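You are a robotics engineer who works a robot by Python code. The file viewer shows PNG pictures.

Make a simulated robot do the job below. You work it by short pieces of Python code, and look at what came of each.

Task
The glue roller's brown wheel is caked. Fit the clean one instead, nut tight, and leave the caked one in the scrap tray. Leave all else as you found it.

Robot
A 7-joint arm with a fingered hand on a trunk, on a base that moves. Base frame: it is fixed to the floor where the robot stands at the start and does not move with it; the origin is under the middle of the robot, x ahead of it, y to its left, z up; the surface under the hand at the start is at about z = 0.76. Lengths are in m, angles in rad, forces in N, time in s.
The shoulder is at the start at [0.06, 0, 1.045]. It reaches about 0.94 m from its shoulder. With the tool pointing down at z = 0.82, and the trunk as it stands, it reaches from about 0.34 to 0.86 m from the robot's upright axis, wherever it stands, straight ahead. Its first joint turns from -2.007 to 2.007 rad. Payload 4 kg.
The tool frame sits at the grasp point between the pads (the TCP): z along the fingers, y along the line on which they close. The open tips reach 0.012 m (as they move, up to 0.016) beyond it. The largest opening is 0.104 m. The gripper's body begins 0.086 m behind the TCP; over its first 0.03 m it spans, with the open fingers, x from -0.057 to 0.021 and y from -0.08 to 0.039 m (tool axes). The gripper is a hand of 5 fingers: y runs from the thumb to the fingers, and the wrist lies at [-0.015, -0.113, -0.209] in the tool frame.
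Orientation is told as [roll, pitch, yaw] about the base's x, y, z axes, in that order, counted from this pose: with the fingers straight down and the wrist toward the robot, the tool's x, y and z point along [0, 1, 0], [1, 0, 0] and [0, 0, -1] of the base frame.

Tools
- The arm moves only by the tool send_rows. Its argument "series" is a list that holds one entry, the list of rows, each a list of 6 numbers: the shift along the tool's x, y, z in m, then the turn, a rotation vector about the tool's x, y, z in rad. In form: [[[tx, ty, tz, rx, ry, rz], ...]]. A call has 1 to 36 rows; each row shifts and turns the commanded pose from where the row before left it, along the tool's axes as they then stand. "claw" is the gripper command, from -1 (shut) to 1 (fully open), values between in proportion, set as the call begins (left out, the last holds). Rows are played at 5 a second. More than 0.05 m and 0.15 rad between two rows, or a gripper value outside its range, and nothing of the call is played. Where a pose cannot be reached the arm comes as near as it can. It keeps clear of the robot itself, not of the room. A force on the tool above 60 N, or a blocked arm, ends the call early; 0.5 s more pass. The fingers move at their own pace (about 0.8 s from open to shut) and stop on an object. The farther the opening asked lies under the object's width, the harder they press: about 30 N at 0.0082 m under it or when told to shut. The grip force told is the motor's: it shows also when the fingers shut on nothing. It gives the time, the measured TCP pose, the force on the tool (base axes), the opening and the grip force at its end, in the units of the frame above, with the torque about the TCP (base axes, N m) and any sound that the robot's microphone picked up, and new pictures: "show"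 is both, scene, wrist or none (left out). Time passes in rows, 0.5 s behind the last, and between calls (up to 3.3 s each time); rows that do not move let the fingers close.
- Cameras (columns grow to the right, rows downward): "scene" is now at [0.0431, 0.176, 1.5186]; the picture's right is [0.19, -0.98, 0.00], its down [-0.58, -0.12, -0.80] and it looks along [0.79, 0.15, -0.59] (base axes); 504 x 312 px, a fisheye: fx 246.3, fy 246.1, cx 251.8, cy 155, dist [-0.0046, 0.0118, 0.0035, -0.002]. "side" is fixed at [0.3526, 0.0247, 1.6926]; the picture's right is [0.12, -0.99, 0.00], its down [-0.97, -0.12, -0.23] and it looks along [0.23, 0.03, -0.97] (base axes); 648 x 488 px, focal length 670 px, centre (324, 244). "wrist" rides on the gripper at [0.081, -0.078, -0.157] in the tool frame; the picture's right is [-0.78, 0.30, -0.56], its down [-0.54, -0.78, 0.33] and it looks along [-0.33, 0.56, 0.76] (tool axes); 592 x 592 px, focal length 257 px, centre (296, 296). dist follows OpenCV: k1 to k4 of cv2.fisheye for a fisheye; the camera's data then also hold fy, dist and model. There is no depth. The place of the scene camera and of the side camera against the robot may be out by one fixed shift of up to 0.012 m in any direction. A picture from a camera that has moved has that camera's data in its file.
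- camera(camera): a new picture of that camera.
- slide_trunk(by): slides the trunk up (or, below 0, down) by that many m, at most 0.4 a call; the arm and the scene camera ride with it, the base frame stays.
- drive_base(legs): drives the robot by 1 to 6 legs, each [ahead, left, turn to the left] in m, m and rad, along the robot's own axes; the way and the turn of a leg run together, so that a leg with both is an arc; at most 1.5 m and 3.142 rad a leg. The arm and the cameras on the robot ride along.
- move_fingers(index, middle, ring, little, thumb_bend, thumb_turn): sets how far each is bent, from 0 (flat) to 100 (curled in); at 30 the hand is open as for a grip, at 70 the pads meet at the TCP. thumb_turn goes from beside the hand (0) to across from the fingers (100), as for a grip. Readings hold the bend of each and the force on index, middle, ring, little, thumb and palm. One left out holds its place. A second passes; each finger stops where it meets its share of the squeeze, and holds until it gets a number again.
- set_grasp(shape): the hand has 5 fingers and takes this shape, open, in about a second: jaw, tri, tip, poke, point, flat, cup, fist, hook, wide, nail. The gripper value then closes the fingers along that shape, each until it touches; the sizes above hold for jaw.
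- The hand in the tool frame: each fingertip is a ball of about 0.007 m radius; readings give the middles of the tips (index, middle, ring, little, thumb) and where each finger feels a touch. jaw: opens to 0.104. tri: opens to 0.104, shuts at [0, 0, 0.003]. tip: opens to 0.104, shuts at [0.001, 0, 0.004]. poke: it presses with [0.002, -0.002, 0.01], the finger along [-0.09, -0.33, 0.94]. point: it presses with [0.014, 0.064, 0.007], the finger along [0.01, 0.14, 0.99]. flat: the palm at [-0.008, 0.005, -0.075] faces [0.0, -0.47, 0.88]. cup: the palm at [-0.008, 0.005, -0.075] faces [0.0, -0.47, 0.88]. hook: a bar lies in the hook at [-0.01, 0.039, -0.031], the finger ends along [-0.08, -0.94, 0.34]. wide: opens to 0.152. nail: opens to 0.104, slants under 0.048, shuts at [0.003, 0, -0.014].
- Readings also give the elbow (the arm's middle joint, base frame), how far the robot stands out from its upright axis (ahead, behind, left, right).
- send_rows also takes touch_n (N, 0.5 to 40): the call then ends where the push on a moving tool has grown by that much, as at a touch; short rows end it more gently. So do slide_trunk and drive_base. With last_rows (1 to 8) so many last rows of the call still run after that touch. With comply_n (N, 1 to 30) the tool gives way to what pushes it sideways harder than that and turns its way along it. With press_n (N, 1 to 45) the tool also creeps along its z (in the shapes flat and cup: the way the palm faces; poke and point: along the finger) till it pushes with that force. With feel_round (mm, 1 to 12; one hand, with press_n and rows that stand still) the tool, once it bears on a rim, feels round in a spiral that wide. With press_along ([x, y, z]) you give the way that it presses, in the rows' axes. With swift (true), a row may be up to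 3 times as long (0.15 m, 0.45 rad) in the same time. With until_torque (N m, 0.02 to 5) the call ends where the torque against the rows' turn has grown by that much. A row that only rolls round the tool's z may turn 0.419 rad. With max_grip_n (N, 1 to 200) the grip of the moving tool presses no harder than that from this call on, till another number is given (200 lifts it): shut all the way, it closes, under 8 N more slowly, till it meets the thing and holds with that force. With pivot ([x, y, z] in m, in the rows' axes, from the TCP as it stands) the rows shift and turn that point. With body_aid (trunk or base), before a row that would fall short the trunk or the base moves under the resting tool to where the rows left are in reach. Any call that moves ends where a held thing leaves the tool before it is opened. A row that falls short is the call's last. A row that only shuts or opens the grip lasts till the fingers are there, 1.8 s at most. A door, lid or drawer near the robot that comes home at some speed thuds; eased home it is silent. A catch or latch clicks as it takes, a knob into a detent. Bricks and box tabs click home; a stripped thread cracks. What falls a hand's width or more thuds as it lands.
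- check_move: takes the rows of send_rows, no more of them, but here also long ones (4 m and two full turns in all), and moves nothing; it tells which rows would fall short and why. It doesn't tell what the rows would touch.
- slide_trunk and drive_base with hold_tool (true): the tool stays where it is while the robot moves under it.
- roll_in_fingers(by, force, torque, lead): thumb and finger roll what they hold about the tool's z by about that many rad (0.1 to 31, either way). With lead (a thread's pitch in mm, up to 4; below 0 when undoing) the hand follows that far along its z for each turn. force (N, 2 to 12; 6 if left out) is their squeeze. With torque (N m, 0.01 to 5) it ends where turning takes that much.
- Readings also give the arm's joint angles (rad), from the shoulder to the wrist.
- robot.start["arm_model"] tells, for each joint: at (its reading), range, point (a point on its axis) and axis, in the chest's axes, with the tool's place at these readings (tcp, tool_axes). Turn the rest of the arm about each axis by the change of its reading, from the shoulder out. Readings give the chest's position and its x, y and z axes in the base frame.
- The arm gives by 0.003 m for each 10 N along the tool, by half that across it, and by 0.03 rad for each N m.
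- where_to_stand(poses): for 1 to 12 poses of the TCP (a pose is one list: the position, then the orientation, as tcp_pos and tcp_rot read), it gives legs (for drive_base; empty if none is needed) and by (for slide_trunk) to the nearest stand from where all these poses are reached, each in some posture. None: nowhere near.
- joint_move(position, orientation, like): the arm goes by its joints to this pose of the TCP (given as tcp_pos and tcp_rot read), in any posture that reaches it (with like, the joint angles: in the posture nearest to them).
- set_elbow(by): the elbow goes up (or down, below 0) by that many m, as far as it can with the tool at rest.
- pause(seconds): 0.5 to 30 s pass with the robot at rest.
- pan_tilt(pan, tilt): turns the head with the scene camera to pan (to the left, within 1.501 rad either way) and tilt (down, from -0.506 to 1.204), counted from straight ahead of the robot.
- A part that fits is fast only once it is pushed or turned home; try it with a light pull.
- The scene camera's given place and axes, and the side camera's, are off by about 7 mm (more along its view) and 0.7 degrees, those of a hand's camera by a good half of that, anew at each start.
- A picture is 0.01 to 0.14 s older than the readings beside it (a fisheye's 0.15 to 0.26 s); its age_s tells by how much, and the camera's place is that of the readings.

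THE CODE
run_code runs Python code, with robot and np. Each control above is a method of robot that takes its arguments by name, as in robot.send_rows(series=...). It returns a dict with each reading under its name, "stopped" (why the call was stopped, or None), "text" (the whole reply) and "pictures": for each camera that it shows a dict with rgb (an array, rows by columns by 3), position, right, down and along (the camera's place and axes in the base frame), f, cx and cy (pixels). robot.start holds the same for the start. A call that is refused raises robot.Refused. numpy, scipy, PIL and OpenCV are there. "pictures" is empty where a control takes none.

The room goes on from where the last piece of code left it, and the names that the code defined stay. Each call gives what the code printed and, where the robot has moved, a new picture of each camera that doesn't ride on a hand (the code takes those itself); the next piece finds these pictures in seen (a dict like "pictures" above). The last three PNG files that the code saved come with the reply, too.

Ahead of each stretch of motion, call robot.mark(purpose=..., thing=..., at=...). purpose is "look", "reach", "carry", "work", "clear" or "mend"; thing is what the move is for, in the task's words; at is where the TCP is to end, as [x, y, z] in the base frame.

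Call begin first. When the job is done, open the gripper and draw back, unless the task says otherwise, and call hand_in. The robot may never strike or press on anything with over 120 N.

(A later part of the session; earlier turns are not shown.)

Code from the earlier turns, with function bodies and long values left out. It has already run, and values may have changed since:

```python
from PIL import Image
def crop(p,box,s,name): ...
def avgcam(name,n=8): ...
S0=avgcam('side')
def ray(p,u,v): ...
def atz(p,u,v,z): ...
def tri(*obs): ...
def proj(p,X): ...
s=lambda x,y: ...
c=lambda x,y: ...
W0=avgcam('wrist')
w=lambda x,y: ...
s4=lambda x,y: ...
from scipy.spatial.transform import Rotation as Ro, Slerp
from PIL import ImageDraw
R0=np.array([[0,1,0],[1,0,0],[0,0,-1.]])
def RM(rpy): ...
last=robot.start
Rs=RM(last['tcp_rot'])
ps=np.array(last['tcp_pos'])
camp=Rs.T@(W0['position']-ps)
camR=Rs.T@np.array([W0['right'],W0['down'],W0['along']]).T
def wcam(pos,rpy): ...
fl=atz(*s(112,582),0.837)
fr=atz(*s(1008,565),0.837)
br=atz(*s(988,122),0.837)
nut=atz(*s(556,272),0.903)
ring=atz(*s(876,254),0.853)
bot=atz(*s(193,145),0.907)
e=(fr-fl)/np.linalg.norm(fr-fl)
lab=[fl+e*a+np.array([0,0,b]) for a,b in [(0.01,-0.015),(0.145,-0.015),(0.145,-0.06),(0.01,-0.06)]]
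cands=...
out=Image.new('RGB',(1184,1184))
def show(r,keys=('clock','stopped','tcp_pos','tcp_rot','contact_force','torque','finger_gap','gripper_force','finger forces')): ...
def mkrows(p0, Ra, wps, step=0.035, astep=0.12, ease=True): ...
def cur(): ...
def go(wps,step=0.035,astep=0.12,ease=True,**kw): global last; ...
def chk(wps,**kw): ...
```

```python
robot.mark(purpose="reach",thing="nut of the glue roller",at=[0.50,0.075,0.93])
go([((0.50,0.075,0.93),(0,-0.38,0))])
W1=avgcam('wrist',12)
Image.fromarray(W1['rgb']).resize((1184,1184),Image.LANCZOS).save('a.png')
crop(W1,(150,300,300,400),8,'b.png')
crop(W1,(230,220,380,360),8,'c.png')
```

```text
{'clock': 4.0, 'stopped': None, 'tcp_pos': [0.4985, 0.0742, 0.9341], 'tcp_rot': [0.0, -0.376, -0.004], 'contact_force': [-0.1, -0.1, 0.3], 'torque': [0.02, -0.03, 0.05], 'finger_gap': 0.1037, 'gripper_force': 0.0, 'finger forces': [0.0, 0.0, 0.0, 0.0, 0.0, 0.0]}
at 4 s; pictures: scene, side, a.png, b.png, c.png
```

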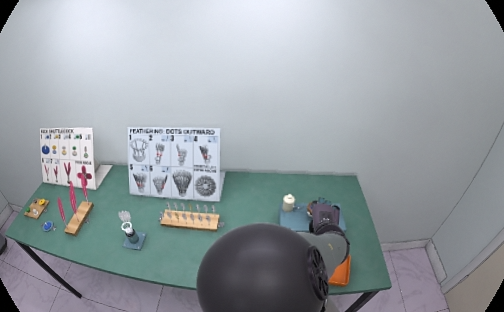

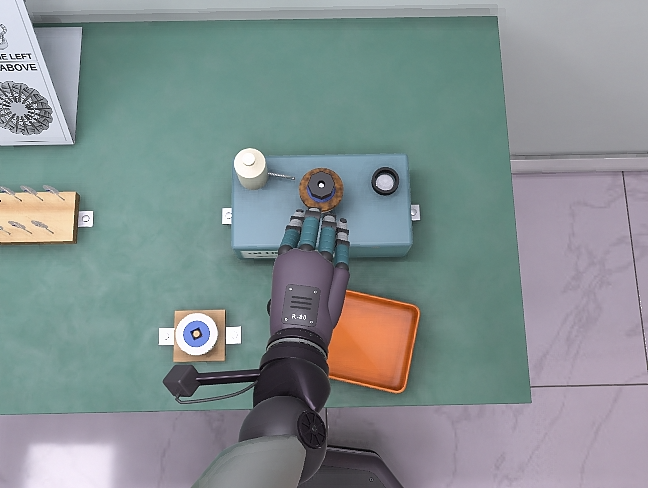

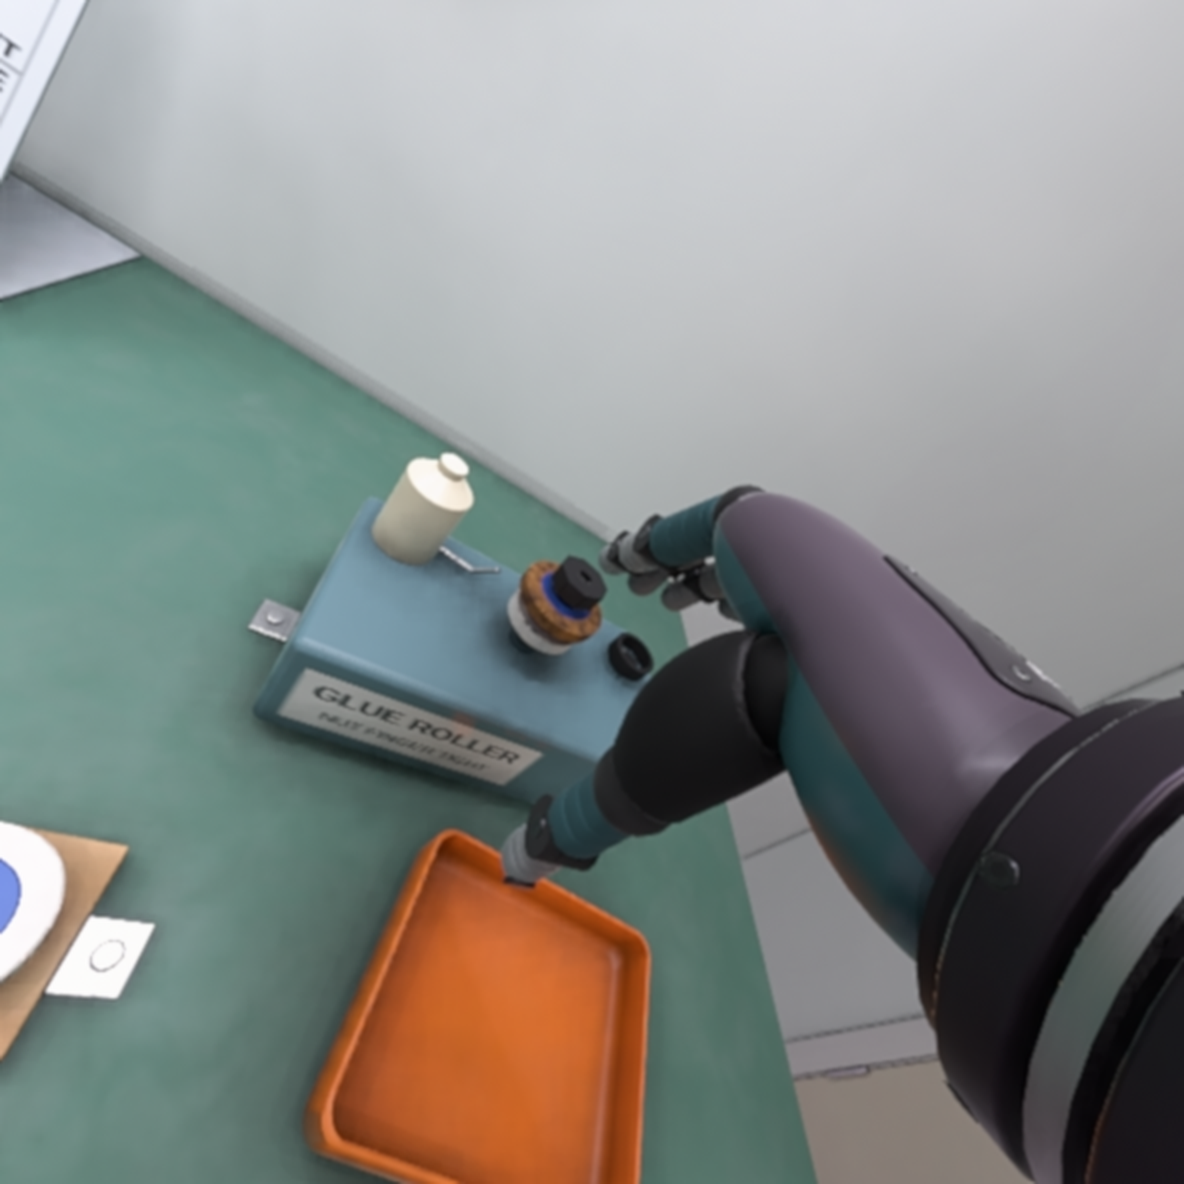

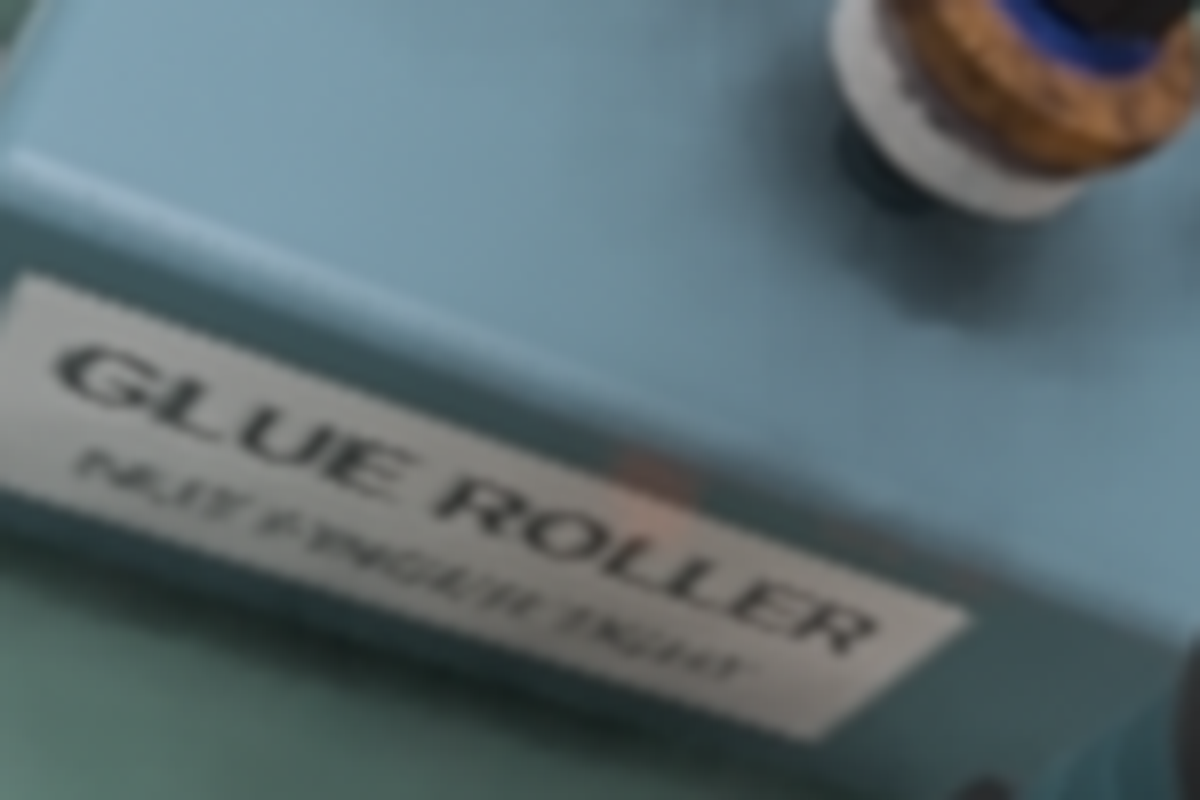

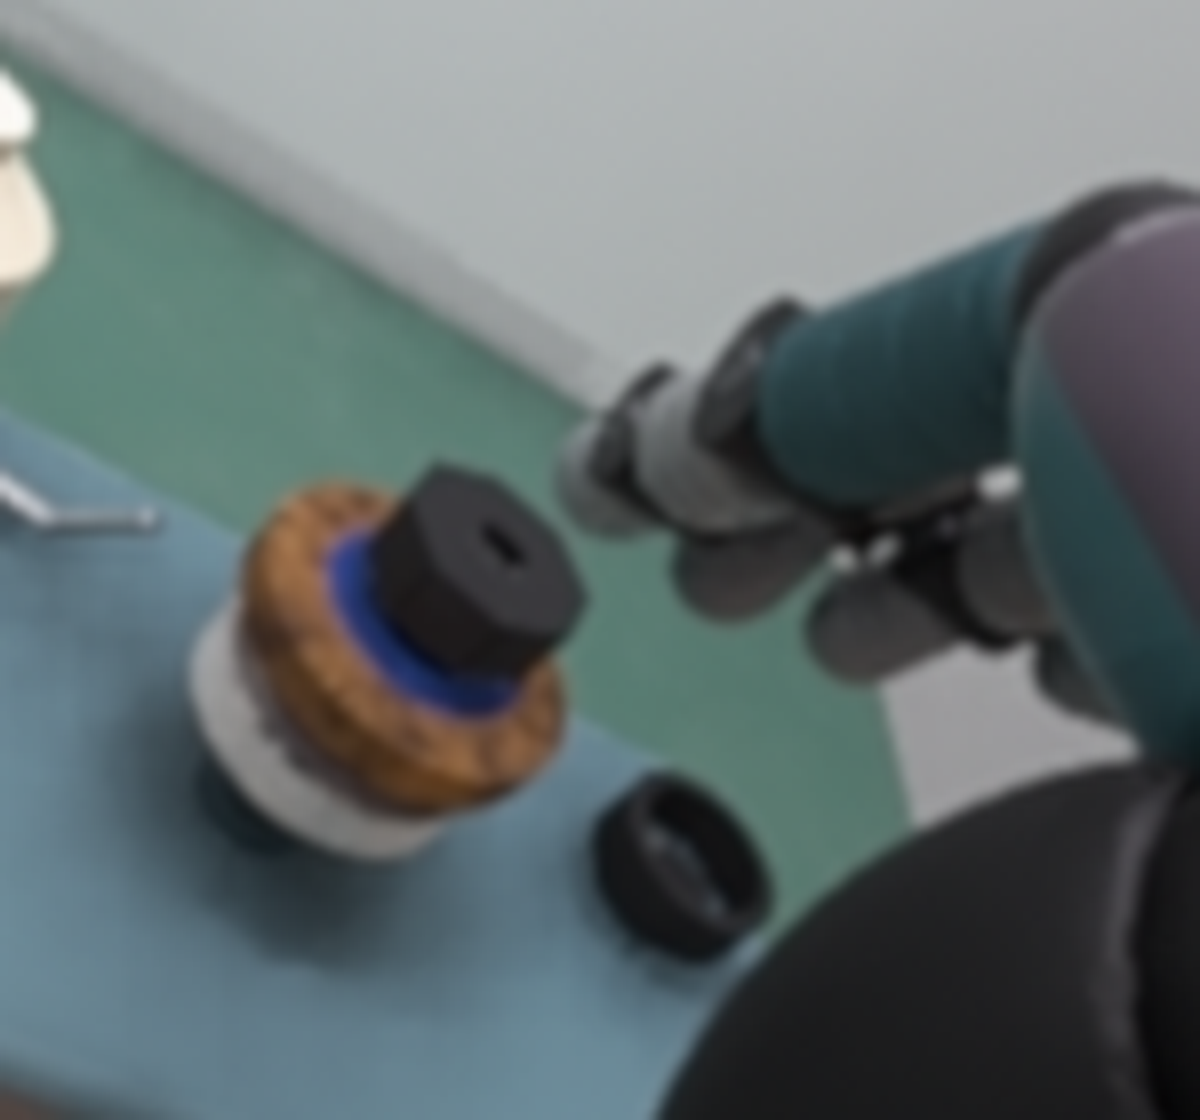

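```python
p,R=cur()
print(R.T@(W1['position']-p)); print(R.T@np.array([W1['right'],W1['down'],W1['along']]).T)
print(last['text'])
S1=avgcam('side')
w1=lambda x,y:(W1,230+x/8-.5,220+y/8-.5)
w2=lambda x,y:(W1,x/2-.5,y/2-.5)
print('nut top',tri(w1(503,543),s(556,272)))
print('nozzle',tri(w1(148,518),s(416,241)))
print('bottle',tri(w2(454,464),s(193,145)))
print('ring',tri(w1(700,855),s(876,254)))
print('box fl',tri(w2(297,640),s(112,582)),tri(w2(297,640),w(507,224)))
print('stand c',tri(w2(128,847),s4(301,158)),tri(w2(128,847),w(320,432)))
print('tray',tri(w2(447,833),s4(668,60)),tri(w2(447,833),w(618,402)),tri(w2(644,942),s4(1072,152)),tri(w2(644,942),w(846,552)))
crop(W1,(245,265,315,335),16,'a.png')
crop(S1,(291,160,351,220),18,'b.png')
```

```text
[ 0.08117855 -0.07811413 -0.15759304]
[[-0.775229   -0.53530333 -0.3353141 ]
 [ 0.29499007 -0.77627689  0.55708705]
 [-0.55849475  0.3330129   0.75973862]]
clock: 4.0
tcp_pos: [0.4985, 0.0742, 0.9341]
tcp_rot: [0.0, -0.376, -0.004]
contact_force: [-0.1, -0.1, 0.3]
torque: [0.02, -0.03, 0.05]
finger_gap: 0.1037
gripper_force: 0.0
shape: jaw
bend: [30.0, 30.0, 30.0, 30.0, 30.0, 97.0]
finger forces: [0.0, 0.0, 0.0, 0.0, 0.0, 0.0]
fingertips: [[0.0064, 0.0581, 0.003], [-0.0113, 0.0592, 0.0048], [-0.0284, 0.0594, 0.0003], [-0.0422, 0.057, -0.02], [-0.0002, -0.0588, 0.0021]]
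joint angles: [-1.311, 0.56, -1.236, 2.365, -0.36, -0.485, 0.841]
elbow: [0.1092, 0.1811, 1.3413]
joints allow a turn about the tool's z of: [3.84, -6.109]
trunk travel left (down, up): [-0.625, 0.365]
robot x, y, heading: [-0.0005, -0.0007, -0.002]
stands out: [0.566, 0.276, 0.276, 0.276]
chest position: [0.0015, 0.0013, 1.0463]
chest axes: [[1.0, 0.0, -0.0008], [0.0, 1.0, -0.0013], [0.0008, 0.0013, 1.0]]
head pan, tilt: [0.192, 0.635]
nut top (array([0.6106, 0.0618, 0.9051]), [0.0019, 0.0019])
nozzle (array([0.6284, 0.1005, 0.8615]), [0.0012, 0.0012])
bottle (array([0.6327, 0.1558, 0.9028]), [0.0017, 0.0017])
ring (array([ 0.6414, -0.0195,  0.8563]), [0.0012, 0.0012])
box fl (array([0.5339, 0.1693, 0.8351]), [0.0008, 0.0008]) (array([0.5344, 0.1694, 0.8372]), [0.0016, 0.0016])
stand c (array([0.4578, 0.1759, 0.7719]), [0.0006, 0.0006]) (array([0.4599, 0.176 , 0.7719]), [0.0018, 0.0018])
tray (array([0.5049, 0.0539, 0.7866]), [0.0007, 0.0007]) (array([0.5061, 0.0544, 0.7905]), [0.0025, 0.0025]) (array([ 0.4897, -0.0859,  0.7898]), [0.0007, 0.0007]) (array([ 0.4911, -0.0847,  0.7937]), [0.0026, 0.0026])
at 4 s; pictures: a.png, b.png
```

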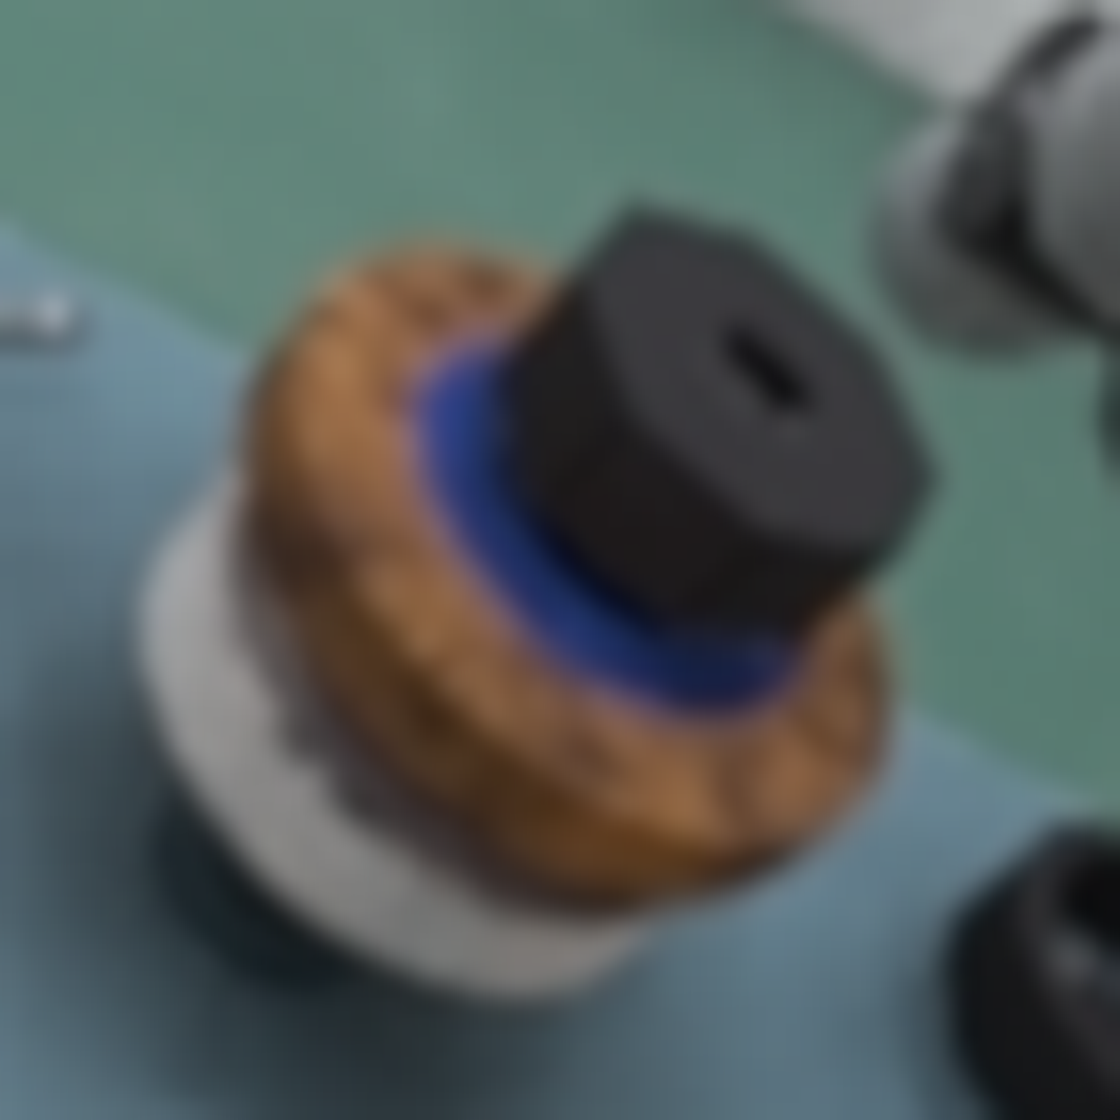

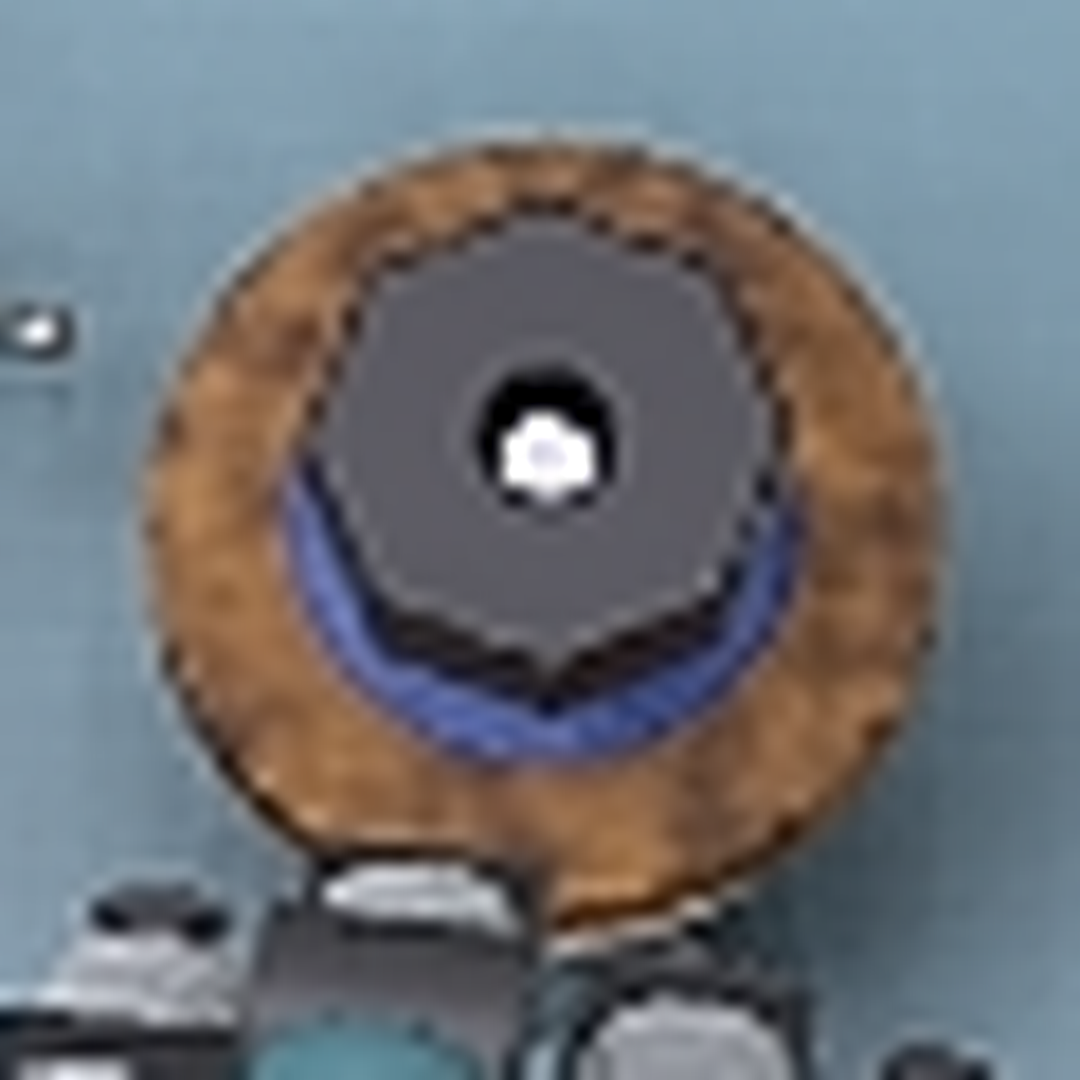

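```python
r=robot.camera(camera='wrist'); print(r.keys()); print(r['text']); print({k:v for k,v in r['pictures']['wrist'].items() if k!='rgb'}); print({k:v for k,v in W1.items() if k!='rgb'})
print(robot.check_move(series=[[[0,0,0,0,0,0]]])['text'])
im=Image.fromarray(W1['rgb']).crop((230,240,390,460)).resize((800,1100),Image.LANCZOS); d=ImageDraw.Draw(im)
tips=np.array(last['fingertips'])
for t in tips:
    X=p+R@t; u=(proj(W1,X)+.5-[230,240])*5; rr=5*256.6*0.007/((X-W1['position'])@W1['along']); d.ellipse([u[0]-rr,u[1]-rr,u[0]+rr,u[1]+rr],outline='red')
im.save('a.png')
im=Image.fromarray(S1['rgb']).crop((260,190,380,290)).resize((1080,900),Image.LANCZOS); d=ImageDraw.Draw(im)
for t in tips:
    X=p+R@t; u=(proj(S1,X)+.5-[260,190])*9; rr=9*670*0.007/((X-S1['position'])@S1['along']); d.ellipse([u[0]-rr,u[1]-rr,u[0]+rr,u[1]+rr],outline='red')
im.save('b.png')
```

```text
dict_keys(['stopped', 'text', 'taken', 'pictures'])
taken
{'position': array([0.3683, 0.1559, 1.052 ]), 'right': array([ 0.0662, -0.7755,  0.6278]), 'down': array([-0.6019, -0.5329, -0.5948]), 'along': array([ 0.7958, -0.3385, -0.5021]), 'f': 256.6, 'cx': 296.0, 'cy': 296.0, 'age_s': 0.101}
{'position': array([0.3683, 0.1559, 1.052 ]), 'right': array([ 0.0662, -0.7755,  0.6278]), 'down': array([-0.6019, -0.5329, -0.5948]), 'along': array([ 0.7958, -0.3385, -0.5021]), 'f': 256.6, 'cx': 296.0, 'cy': 296.0, 'age_s': 0.101}
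every row is in reach
fingertips at the last pose, as now bent (base frame): [[0.554, 0.08, 0.952], [0.555, 0.063, 0.952], [0.554, 0.046, 0.955], [0.545, 0.031, 0.972], [0.445, 0.074, 0.91]]
at 4 s; pictures: scene, side, a.png, b.png
```

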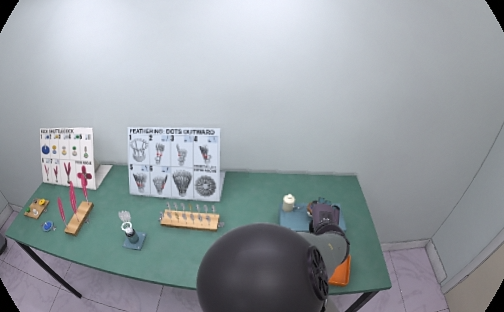

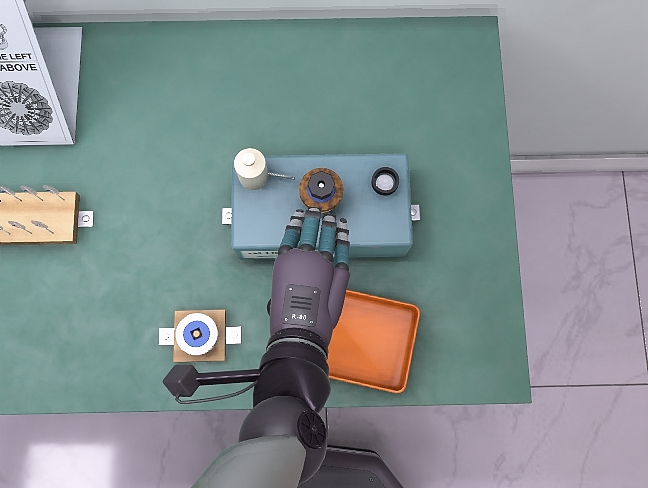

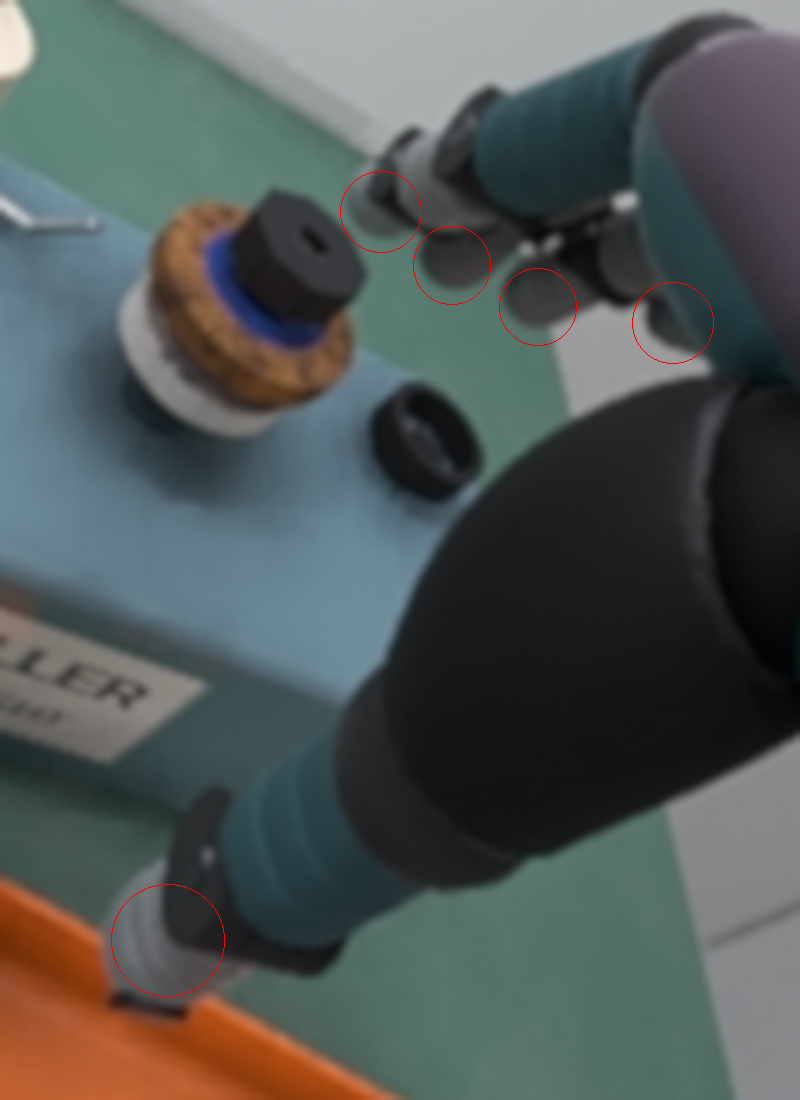

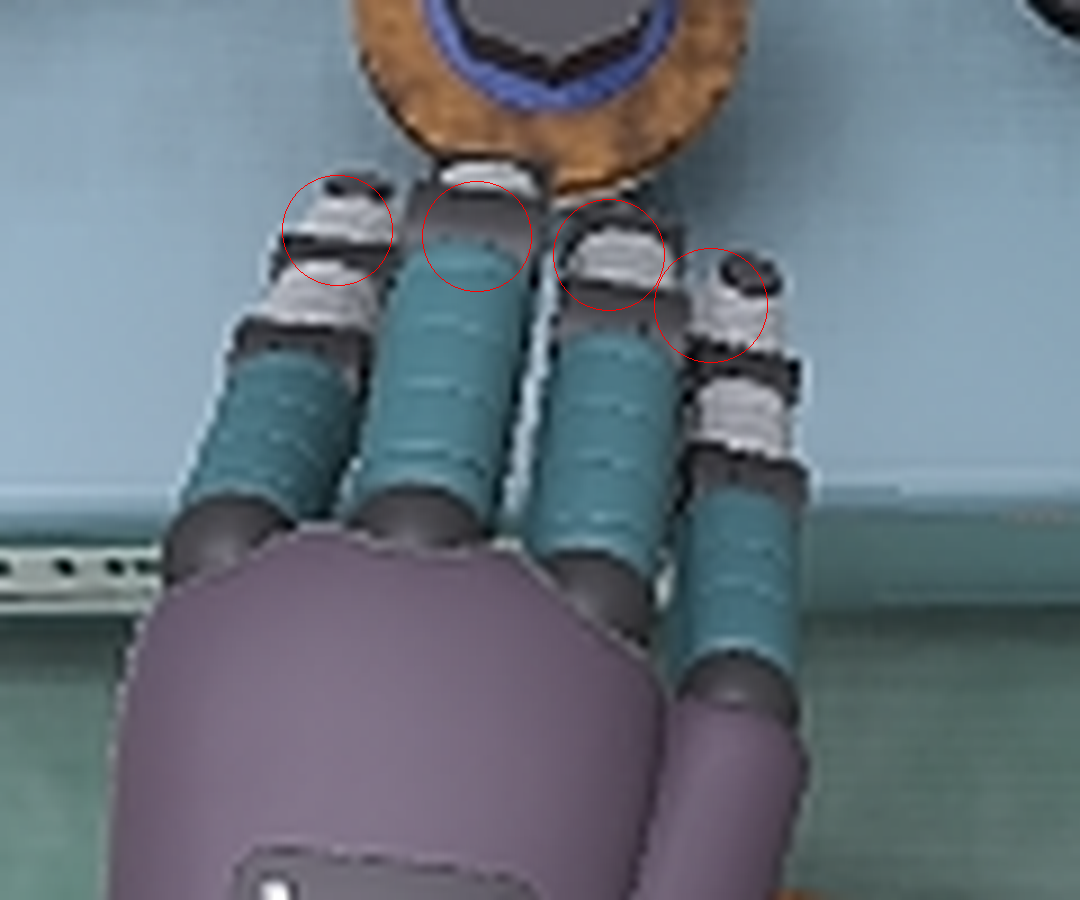

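```python
from scipy.optimize import least_squares
def adj(p,x):
    A=np.array([p['right'],p['down'],p['along']]).T
    U,_,Vt=np.linalg.svd(A);A=U@Vt
    B=A@Ro.from_rotvec(x[3:6]).as_matrix(); q=dict(p)
    q['position']=np.array(p['position'])+A@x[:3]; q['right'],q['down'],q['along']=B.T; return q
def kind(p): return 'scene' if p.get('model')=='fisheye' else ('side' if p['f']>500 else 'wrist')
wa=lambda x,y:(W1,245+x/16-.5,265+y/16-.5)
sb=lambda x,y:(S1,291+x/18-.5,160+y/18-.5)
tracks={'nut':[wa(760,368),sb(547,436)],
'noz':[w1(148,518),s(416,241)],'bot':[w2(454,464),s(193,145)],'ring':[w1(700,855),s(876,254)],
'fl':[w2(297,640),s(112,582),w(507,224)],'st1':[w2(128,847),s4(301,158),w(320,432)],
'st2':[w(150,398),s4(100,161)],'st3':[w(290,686),s4(299,362)],'st4':[w(100,672),s4(94,366)],
'clean':[w(256,560),s4(186,256)],
'tr1':[w2(447,833),s4(668,60),w(618,402)],'tr2':[w2(644,942),s4(1072,152),w(846,552)],'tr3':[w(810,914),s4(1008,486)],'tr4':[w(555,788),s4(589,392),w2(325,1140)],
'bolt':[w2(274,617),s(92,428)],'bolt2':[w2(107,956),s4(339,260)],
'poster':[(W0,477/2-.5,585/2-.5),(S0,74,144)],'pbase':[w2(141,257),(S0,82,27)],
}
t5=lambda x,y:(W1,230+x/5-.5,240+y/5-.5)
s9=lambda x,y:(S1,260+x/9-.5,190+y/9-.5)
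known=[(p+R@tips[0],t5(381,204),1.),(p+R@tips[1],t5(452,257),0.7),(p+R@tips[2],t5(536,296),0.7),(p+R@tips[4],t5(163,940),1.5),
(p+R@tips[0],s9(347,232),1.),(p+R@tips[3],s9(738,300),1.5),(p+R@tips[2],s9(620,258),1.5)]
def bundle():
    names=list(tracks); X0=np.concatenate([np.zeros(12)]+[tri(*tracks[n])[0] for n in names])
    def res(x):
        o={'side':x[:6],'wrist':x[6:12]}; r=[]
        r+=list(x[:3]/[0.008,0.008,0.012])+list(x[3:6]/0.008)+list(x[6:9]/[0.002,0.002,0.004])+list(x[9:12]/0.005)
        for i,n in enumerate(names):
            X=x[12+3*i:15+3*i]
            for c_,u,v in tracks[n]: r+=list((proj(adj(c_,o[kind(c_)]),X)-[u,v])/0.7)
        for X,(c_,u,v),sg in known: r+=list((proj(adj(c_,o[kind(c_)]),X)-[u,v])/sg)
        return np.array(r)
    f=least_squares(res,X0,loss='soft_l1',x_scale=0.01)
    return {'side':f.x[:6],'wrist':f.x[6:12]},{n:f.x[12+3*i:15+3*i].round(4) for i,n in enumerate(names)},f
OFF,PT,f=bundle(); print(OFF); print(PT); print(np.round(f.fun,1))
def cal(p): return adj(p,OFF[kind(p)])
def overlay(p,box,sc,curves,name):
    im=Image.fromarray(p['rgb']).crop(box); im=im.resize((im.width*sc,im.height*sc),Image.LANCZOS); d=ImageDraw.Draw(im); q=cal(p)
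    for pts,col in curves:
        d.line([tuple((proj(q,X)+.5-box[:2])*sc) for X in pts],fill=col,width=1)
    im.save(name)
def circ(c,z,r,n=48,a0=0): return [np.array([c[0]+r*np.cos(a0+a),c[1]+r*np.sin(a0+a),z]) for a in np.linspace(0,2*np.pi,n+1)]
N=PT['nut']; zt=N[2]
cv=[(circ(N,zt,0.0162,8,0.12),'red'),(circ(N,zt-0.016,0.0162,8,0.12),'red'),(circ(N,zt-0.02,0.0175),'cyan'),(circ(N,zt-0.02,0.028),'yellow'),(circ(N,zt-0.03,0.028),'yellow'),(circ(N,zt-0.046,0.025),'lime')]
overlay(W1,(245,265,315,335),16,cv,'a.png'); overlay(S1,(291,160,351,220),18,cv,'b.png')
```

```text
{'side': array([-0.00775946,  0.00156489,  0.0015716 ,  0.00255945,  0.00745512,
        0.00483603]), 'wrist': array([ 0.0017614 ,  0.00095448,  0.00211857, -0.00238244, -0.00619695,
        0.00722164])}
{'nut': array([0.6111, 0.0619, 0.9034]), 'noz': array([0.6289, 0.1004, 0.8603]), 'bot': array([0.6334, 0.1556, 0.902 ]), 'ring': array([ 0.6416, -0.0194,  0.8542]), 'fl': array([0.5344, 0.1693, 0.8349]), 'st1': array([0.4595, 0.1767, 0.769 ]), 'st2': array([0.4506, 0.2458, 0.768 ]), 'st3': array([0.3911, 0.1671, 0.77  ]), 'st4': array([0.3812, 0.2362, 0.7686]), 'clean': array([0.4202, 0.2067, 0.7909]), 'tr1': array([0.505 , 0.0547, 0.7869]), 'tr2': array([ 0.4895, -0.0845,  0.789 ]), 'tr3': array([ 0.3765, -0.073 ,  0.7874]), 'tr4': array([0.3899, 0.0672, 0.7918]), 'bolt': array([0.5937, 0.1925, 0.7665]), 'bolt2': array([0.4267, 0.1595, 0.7652]), 'poster': array([0.6754, 0.4333, 0.7648]), 'pbase': array([0.8672, 0.4608, 0.76  ])}
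[-1.   0.2  0.1  0.3  0.9  0.6  0.9  0.5  0.5 -0.5 -1.2  1.4  0.4  0.7
 -0.7 -0.5  0.1  0.1 -0.1 -0.1  0.3  0.3 -0.5 -0.1  0.1  0.2 -0.2 -0.2
 -0.1 -0.1  0.2  0.6  0.2 -0.5 -0.  -0.2  0.3  0.  -0.2  0.3 -0.   0.1
  0.  -0.1 -0.3  0.4  0.1 -0.5  0.1 -0.1 -0.1  0.2 -0.1  0.2  0.1 -0.2
  0.2 -0.3  0.1  0.1 -0.6  0.4  0.5  0.2 -0.2 -0.4 -0.6  0.1  0.2 -0.3
 -0.1  0.3  0.6 -0.4  0.2  1.2 -0.3 -0.2 -0.2 -0.2  0.3  0.1  0.   0.1
 -0.1 -0.1 -0.1  0.4 -0.1 -0.3 -0.3 -0.1  0.4 -0.1 -0.4 -0.3 -0.3 -0.2
  0.6  0.5  0.2 -0.2  0.5  0.2 -0.7  0.5  0.3 -0. ]
at 4 s; pictures: a.png, b.png
```

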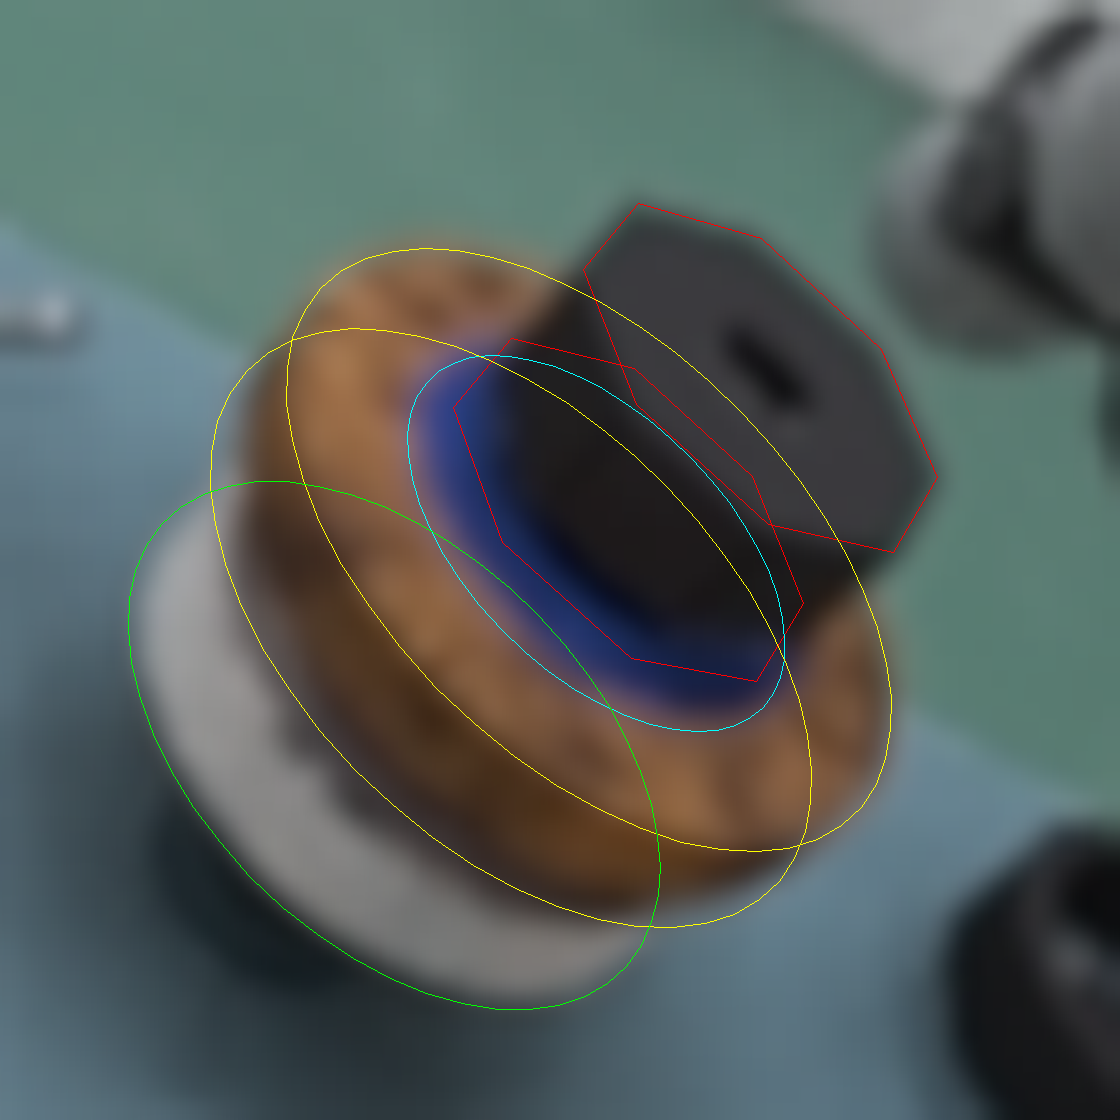

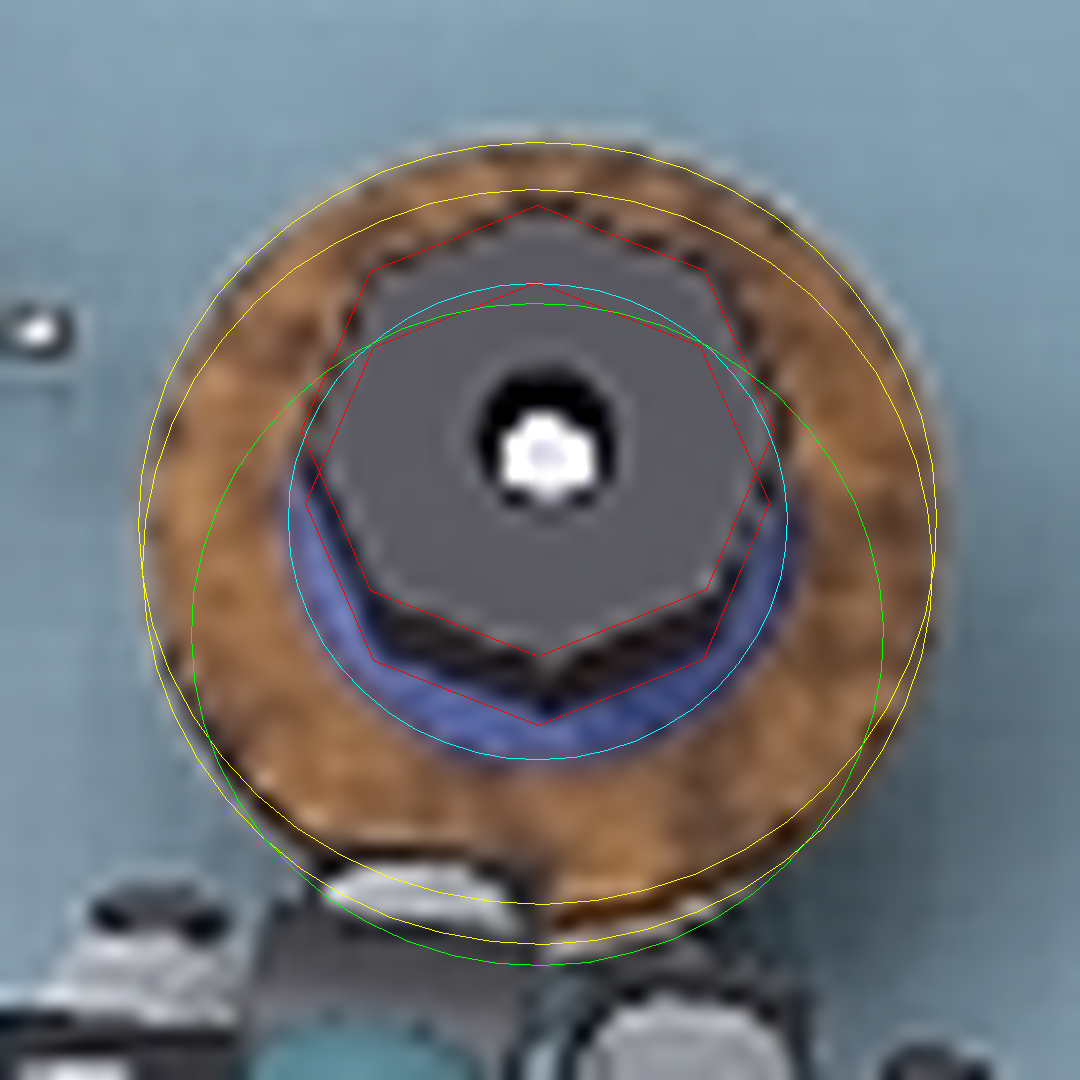

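```python
robot.mark(purpose="reach",thing="nut of the glue roller",at=[0.611,0.062,0.93])
last=robot.set_grasp(shape='tip'); print(last['fingertips'])
go([((0.56,0.068,0.945),(0,-0.17,-0.13)),((0.611,0.062,0.932),(0,0,-0.27))],claw=0.0,step=0.025)
print(last['text'])
W2=avgcam('wrist',10)
cv=[(circ(N,zt,0.0162,8,0.12),'red'),(circ(N,zt-0.019,0.028),'yellow')]
overlay(W2,(220,250,380,410),7,cv,'a.png')
```

```text
[[-0.0006, 0.0582, 0.0022], [-0.0092, -0.0023, -0.0462], [-0.0256, -0.0068, -0.0527], [-0.0365, -0.0095, -0.0553], [-0.0002, -0.0588, 0.0021]]
{'clock': 6.8, 'stopped': None, 'tcp_pos': [0.6122, 0.0617, 0.9319], 'tcp_rot': [-0.001, -0.005, -0.265], 'contact_force': [-0.3, 0.0, -0.2], 'torque': [0.01, -0.01, 0.02], 'finger_gap': 0.0518, 'gripper_force': 0.1, 'finger forces': [0.0, 0.0, 0.1, 0.0, 0.0, 0.0]}
clock: 6.8
tcp_pos: [0.6122, 0.0617, 0.9319]
tcp_rot: [-0.001, -0.005, -0.265]
contact_force: [-0.3, 0.0, -0.2]
torque: [0.01, -0.01, 0.02]
finger_gap: 0.0518
gripper_force: 0.1
shape: tip
bend: [49.0, 93.0, 95.0, 96.0, 51.0, 100.0]
finger forces: [0.0, 0.0, 0.1, 0.0, 0.0, 0.0]
fingertips: [[0.0002, 0.0333, 0.004], [-0.0088, -0.0037, -0.0466], [-0.0246, -0.0073, -0.0556], [-0.036, -0.0073, -0.0616], [0.0002, -0.0338, 0.0031]]
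joint angles: [-0.368, 0.499, -0.248, 1.735, -0.447, 0.356, 0.826]
elbow: [0.2176, 0.059, 1.3547]
joints allow a turn about the tool's z of: [2.269, -2.967]
trunk travel left (down, up): [-0.625, 0.365]
robot x, y, heading: [-0.0005, -0.0007, -0.002]
stands out: [0.666, 0.276, 0.276, 0.276]
chest position: [0.0017, 0.001, 1.0454]
chest axes: [[1.0, 0.0, -0.0014], [0.0, 1.0, -0.001], [0.0014, 0.001, 1.0]]
head pan, tilt: [0.192, 0.635]
at 7 s; pictures: scene, side, a.png
```

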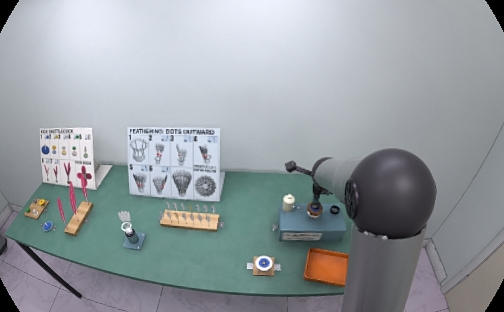

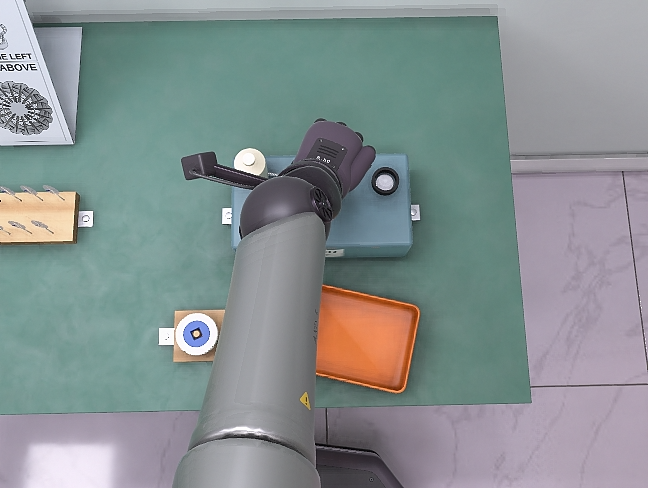

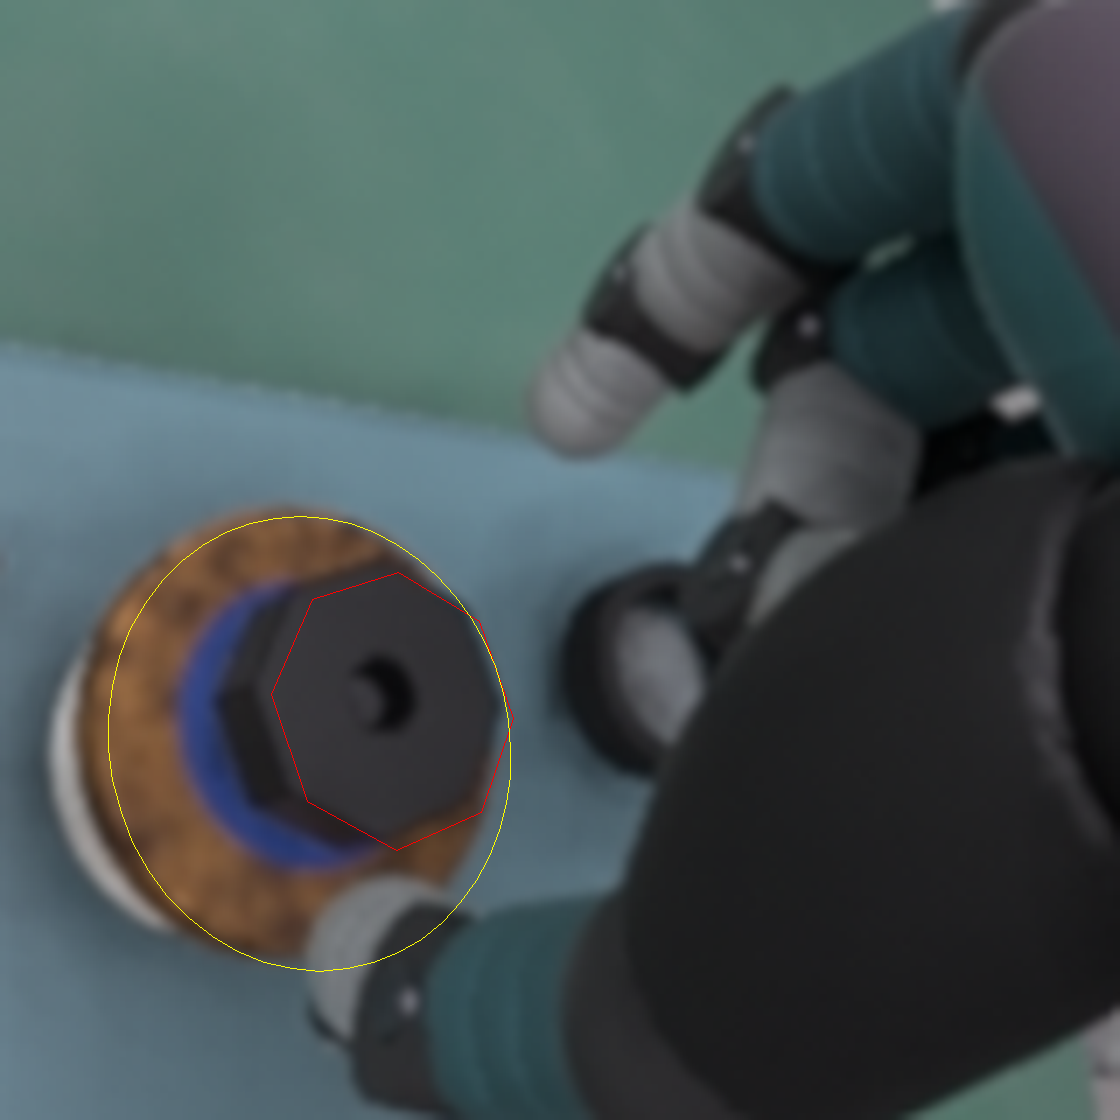

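```python
p,R=cur(); tips=np.array(last['fingertips'])
w7=lambda x,y:(W2,220+x/7-.5,250+y/7-.5)
tracks['nut'].append(w7(381,694))
known.append((p+R@tips[0],w7(579,405),1.))
OFF,PT,f=bundle(); print(OFF); print(PT['nut'],PT['clean'],PT['fl']); print(np.round(f.fun[:18],1),np.round(f.fun[-16:],1))
N=PT['nut']; zt=N[2]
def calo(o): return (cal(o[0]),o[1],o[2])
print(tri(calo(w7(381,694)),calo(wa(760,368))), atz(*calo(w7(381,694)),zt), tri(w7(381,694),wa(760,368)))
print(R.T@(W2['position']-p))
cv=[(circ(N,zt,0.0162,8,0.12),'red'),(circ(N,zt-0.019,0.028),'yellow'),(circ(N,zt-0.013,0.0162,8,0.12),'red')]
overlay(W2,(220,250,380,410),7,cv,'a.png')
```

```text
{'side': array([-0.00810092,  0.00135691, -0.00027229,  0.00240484,  0.00812721,
        0.00265699]), 'wrist': array([ 0.00260806,  0.00078983,  0.00214539, -0.00334897, -0.00944575,
        0.00597124])}
[0.6126 0.0623 0.9017] [0.4198 0.2065 0.7906] [0.5343 0.1693 0.8346]
[-1.   0.2 -0.   0.3  1.   0.3  1.3  0.4  0.5 -0.7 -1.9  1.2 -0.9  0.5
 -1.  -1.3  1.2  0.3] [-0.6 -0.4 -0.4 -0.2  0.5  0.4 -0.2 -0.3  0.4  0.3 -0.8  0.6  0.2  0.1
  2.3  0. ]
(array([0.6125, 0.0627, 0.9024]), [0.0007, 0.0007]) [0.61262891 0.06313321 0.9017    ] (array([0.6129, 0.064 , 0.9039]), [0.0009, 0.0009])
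[ 0.0827892  -0.07881725 -0.15747892]
at 7 s; pictures: a.png
```

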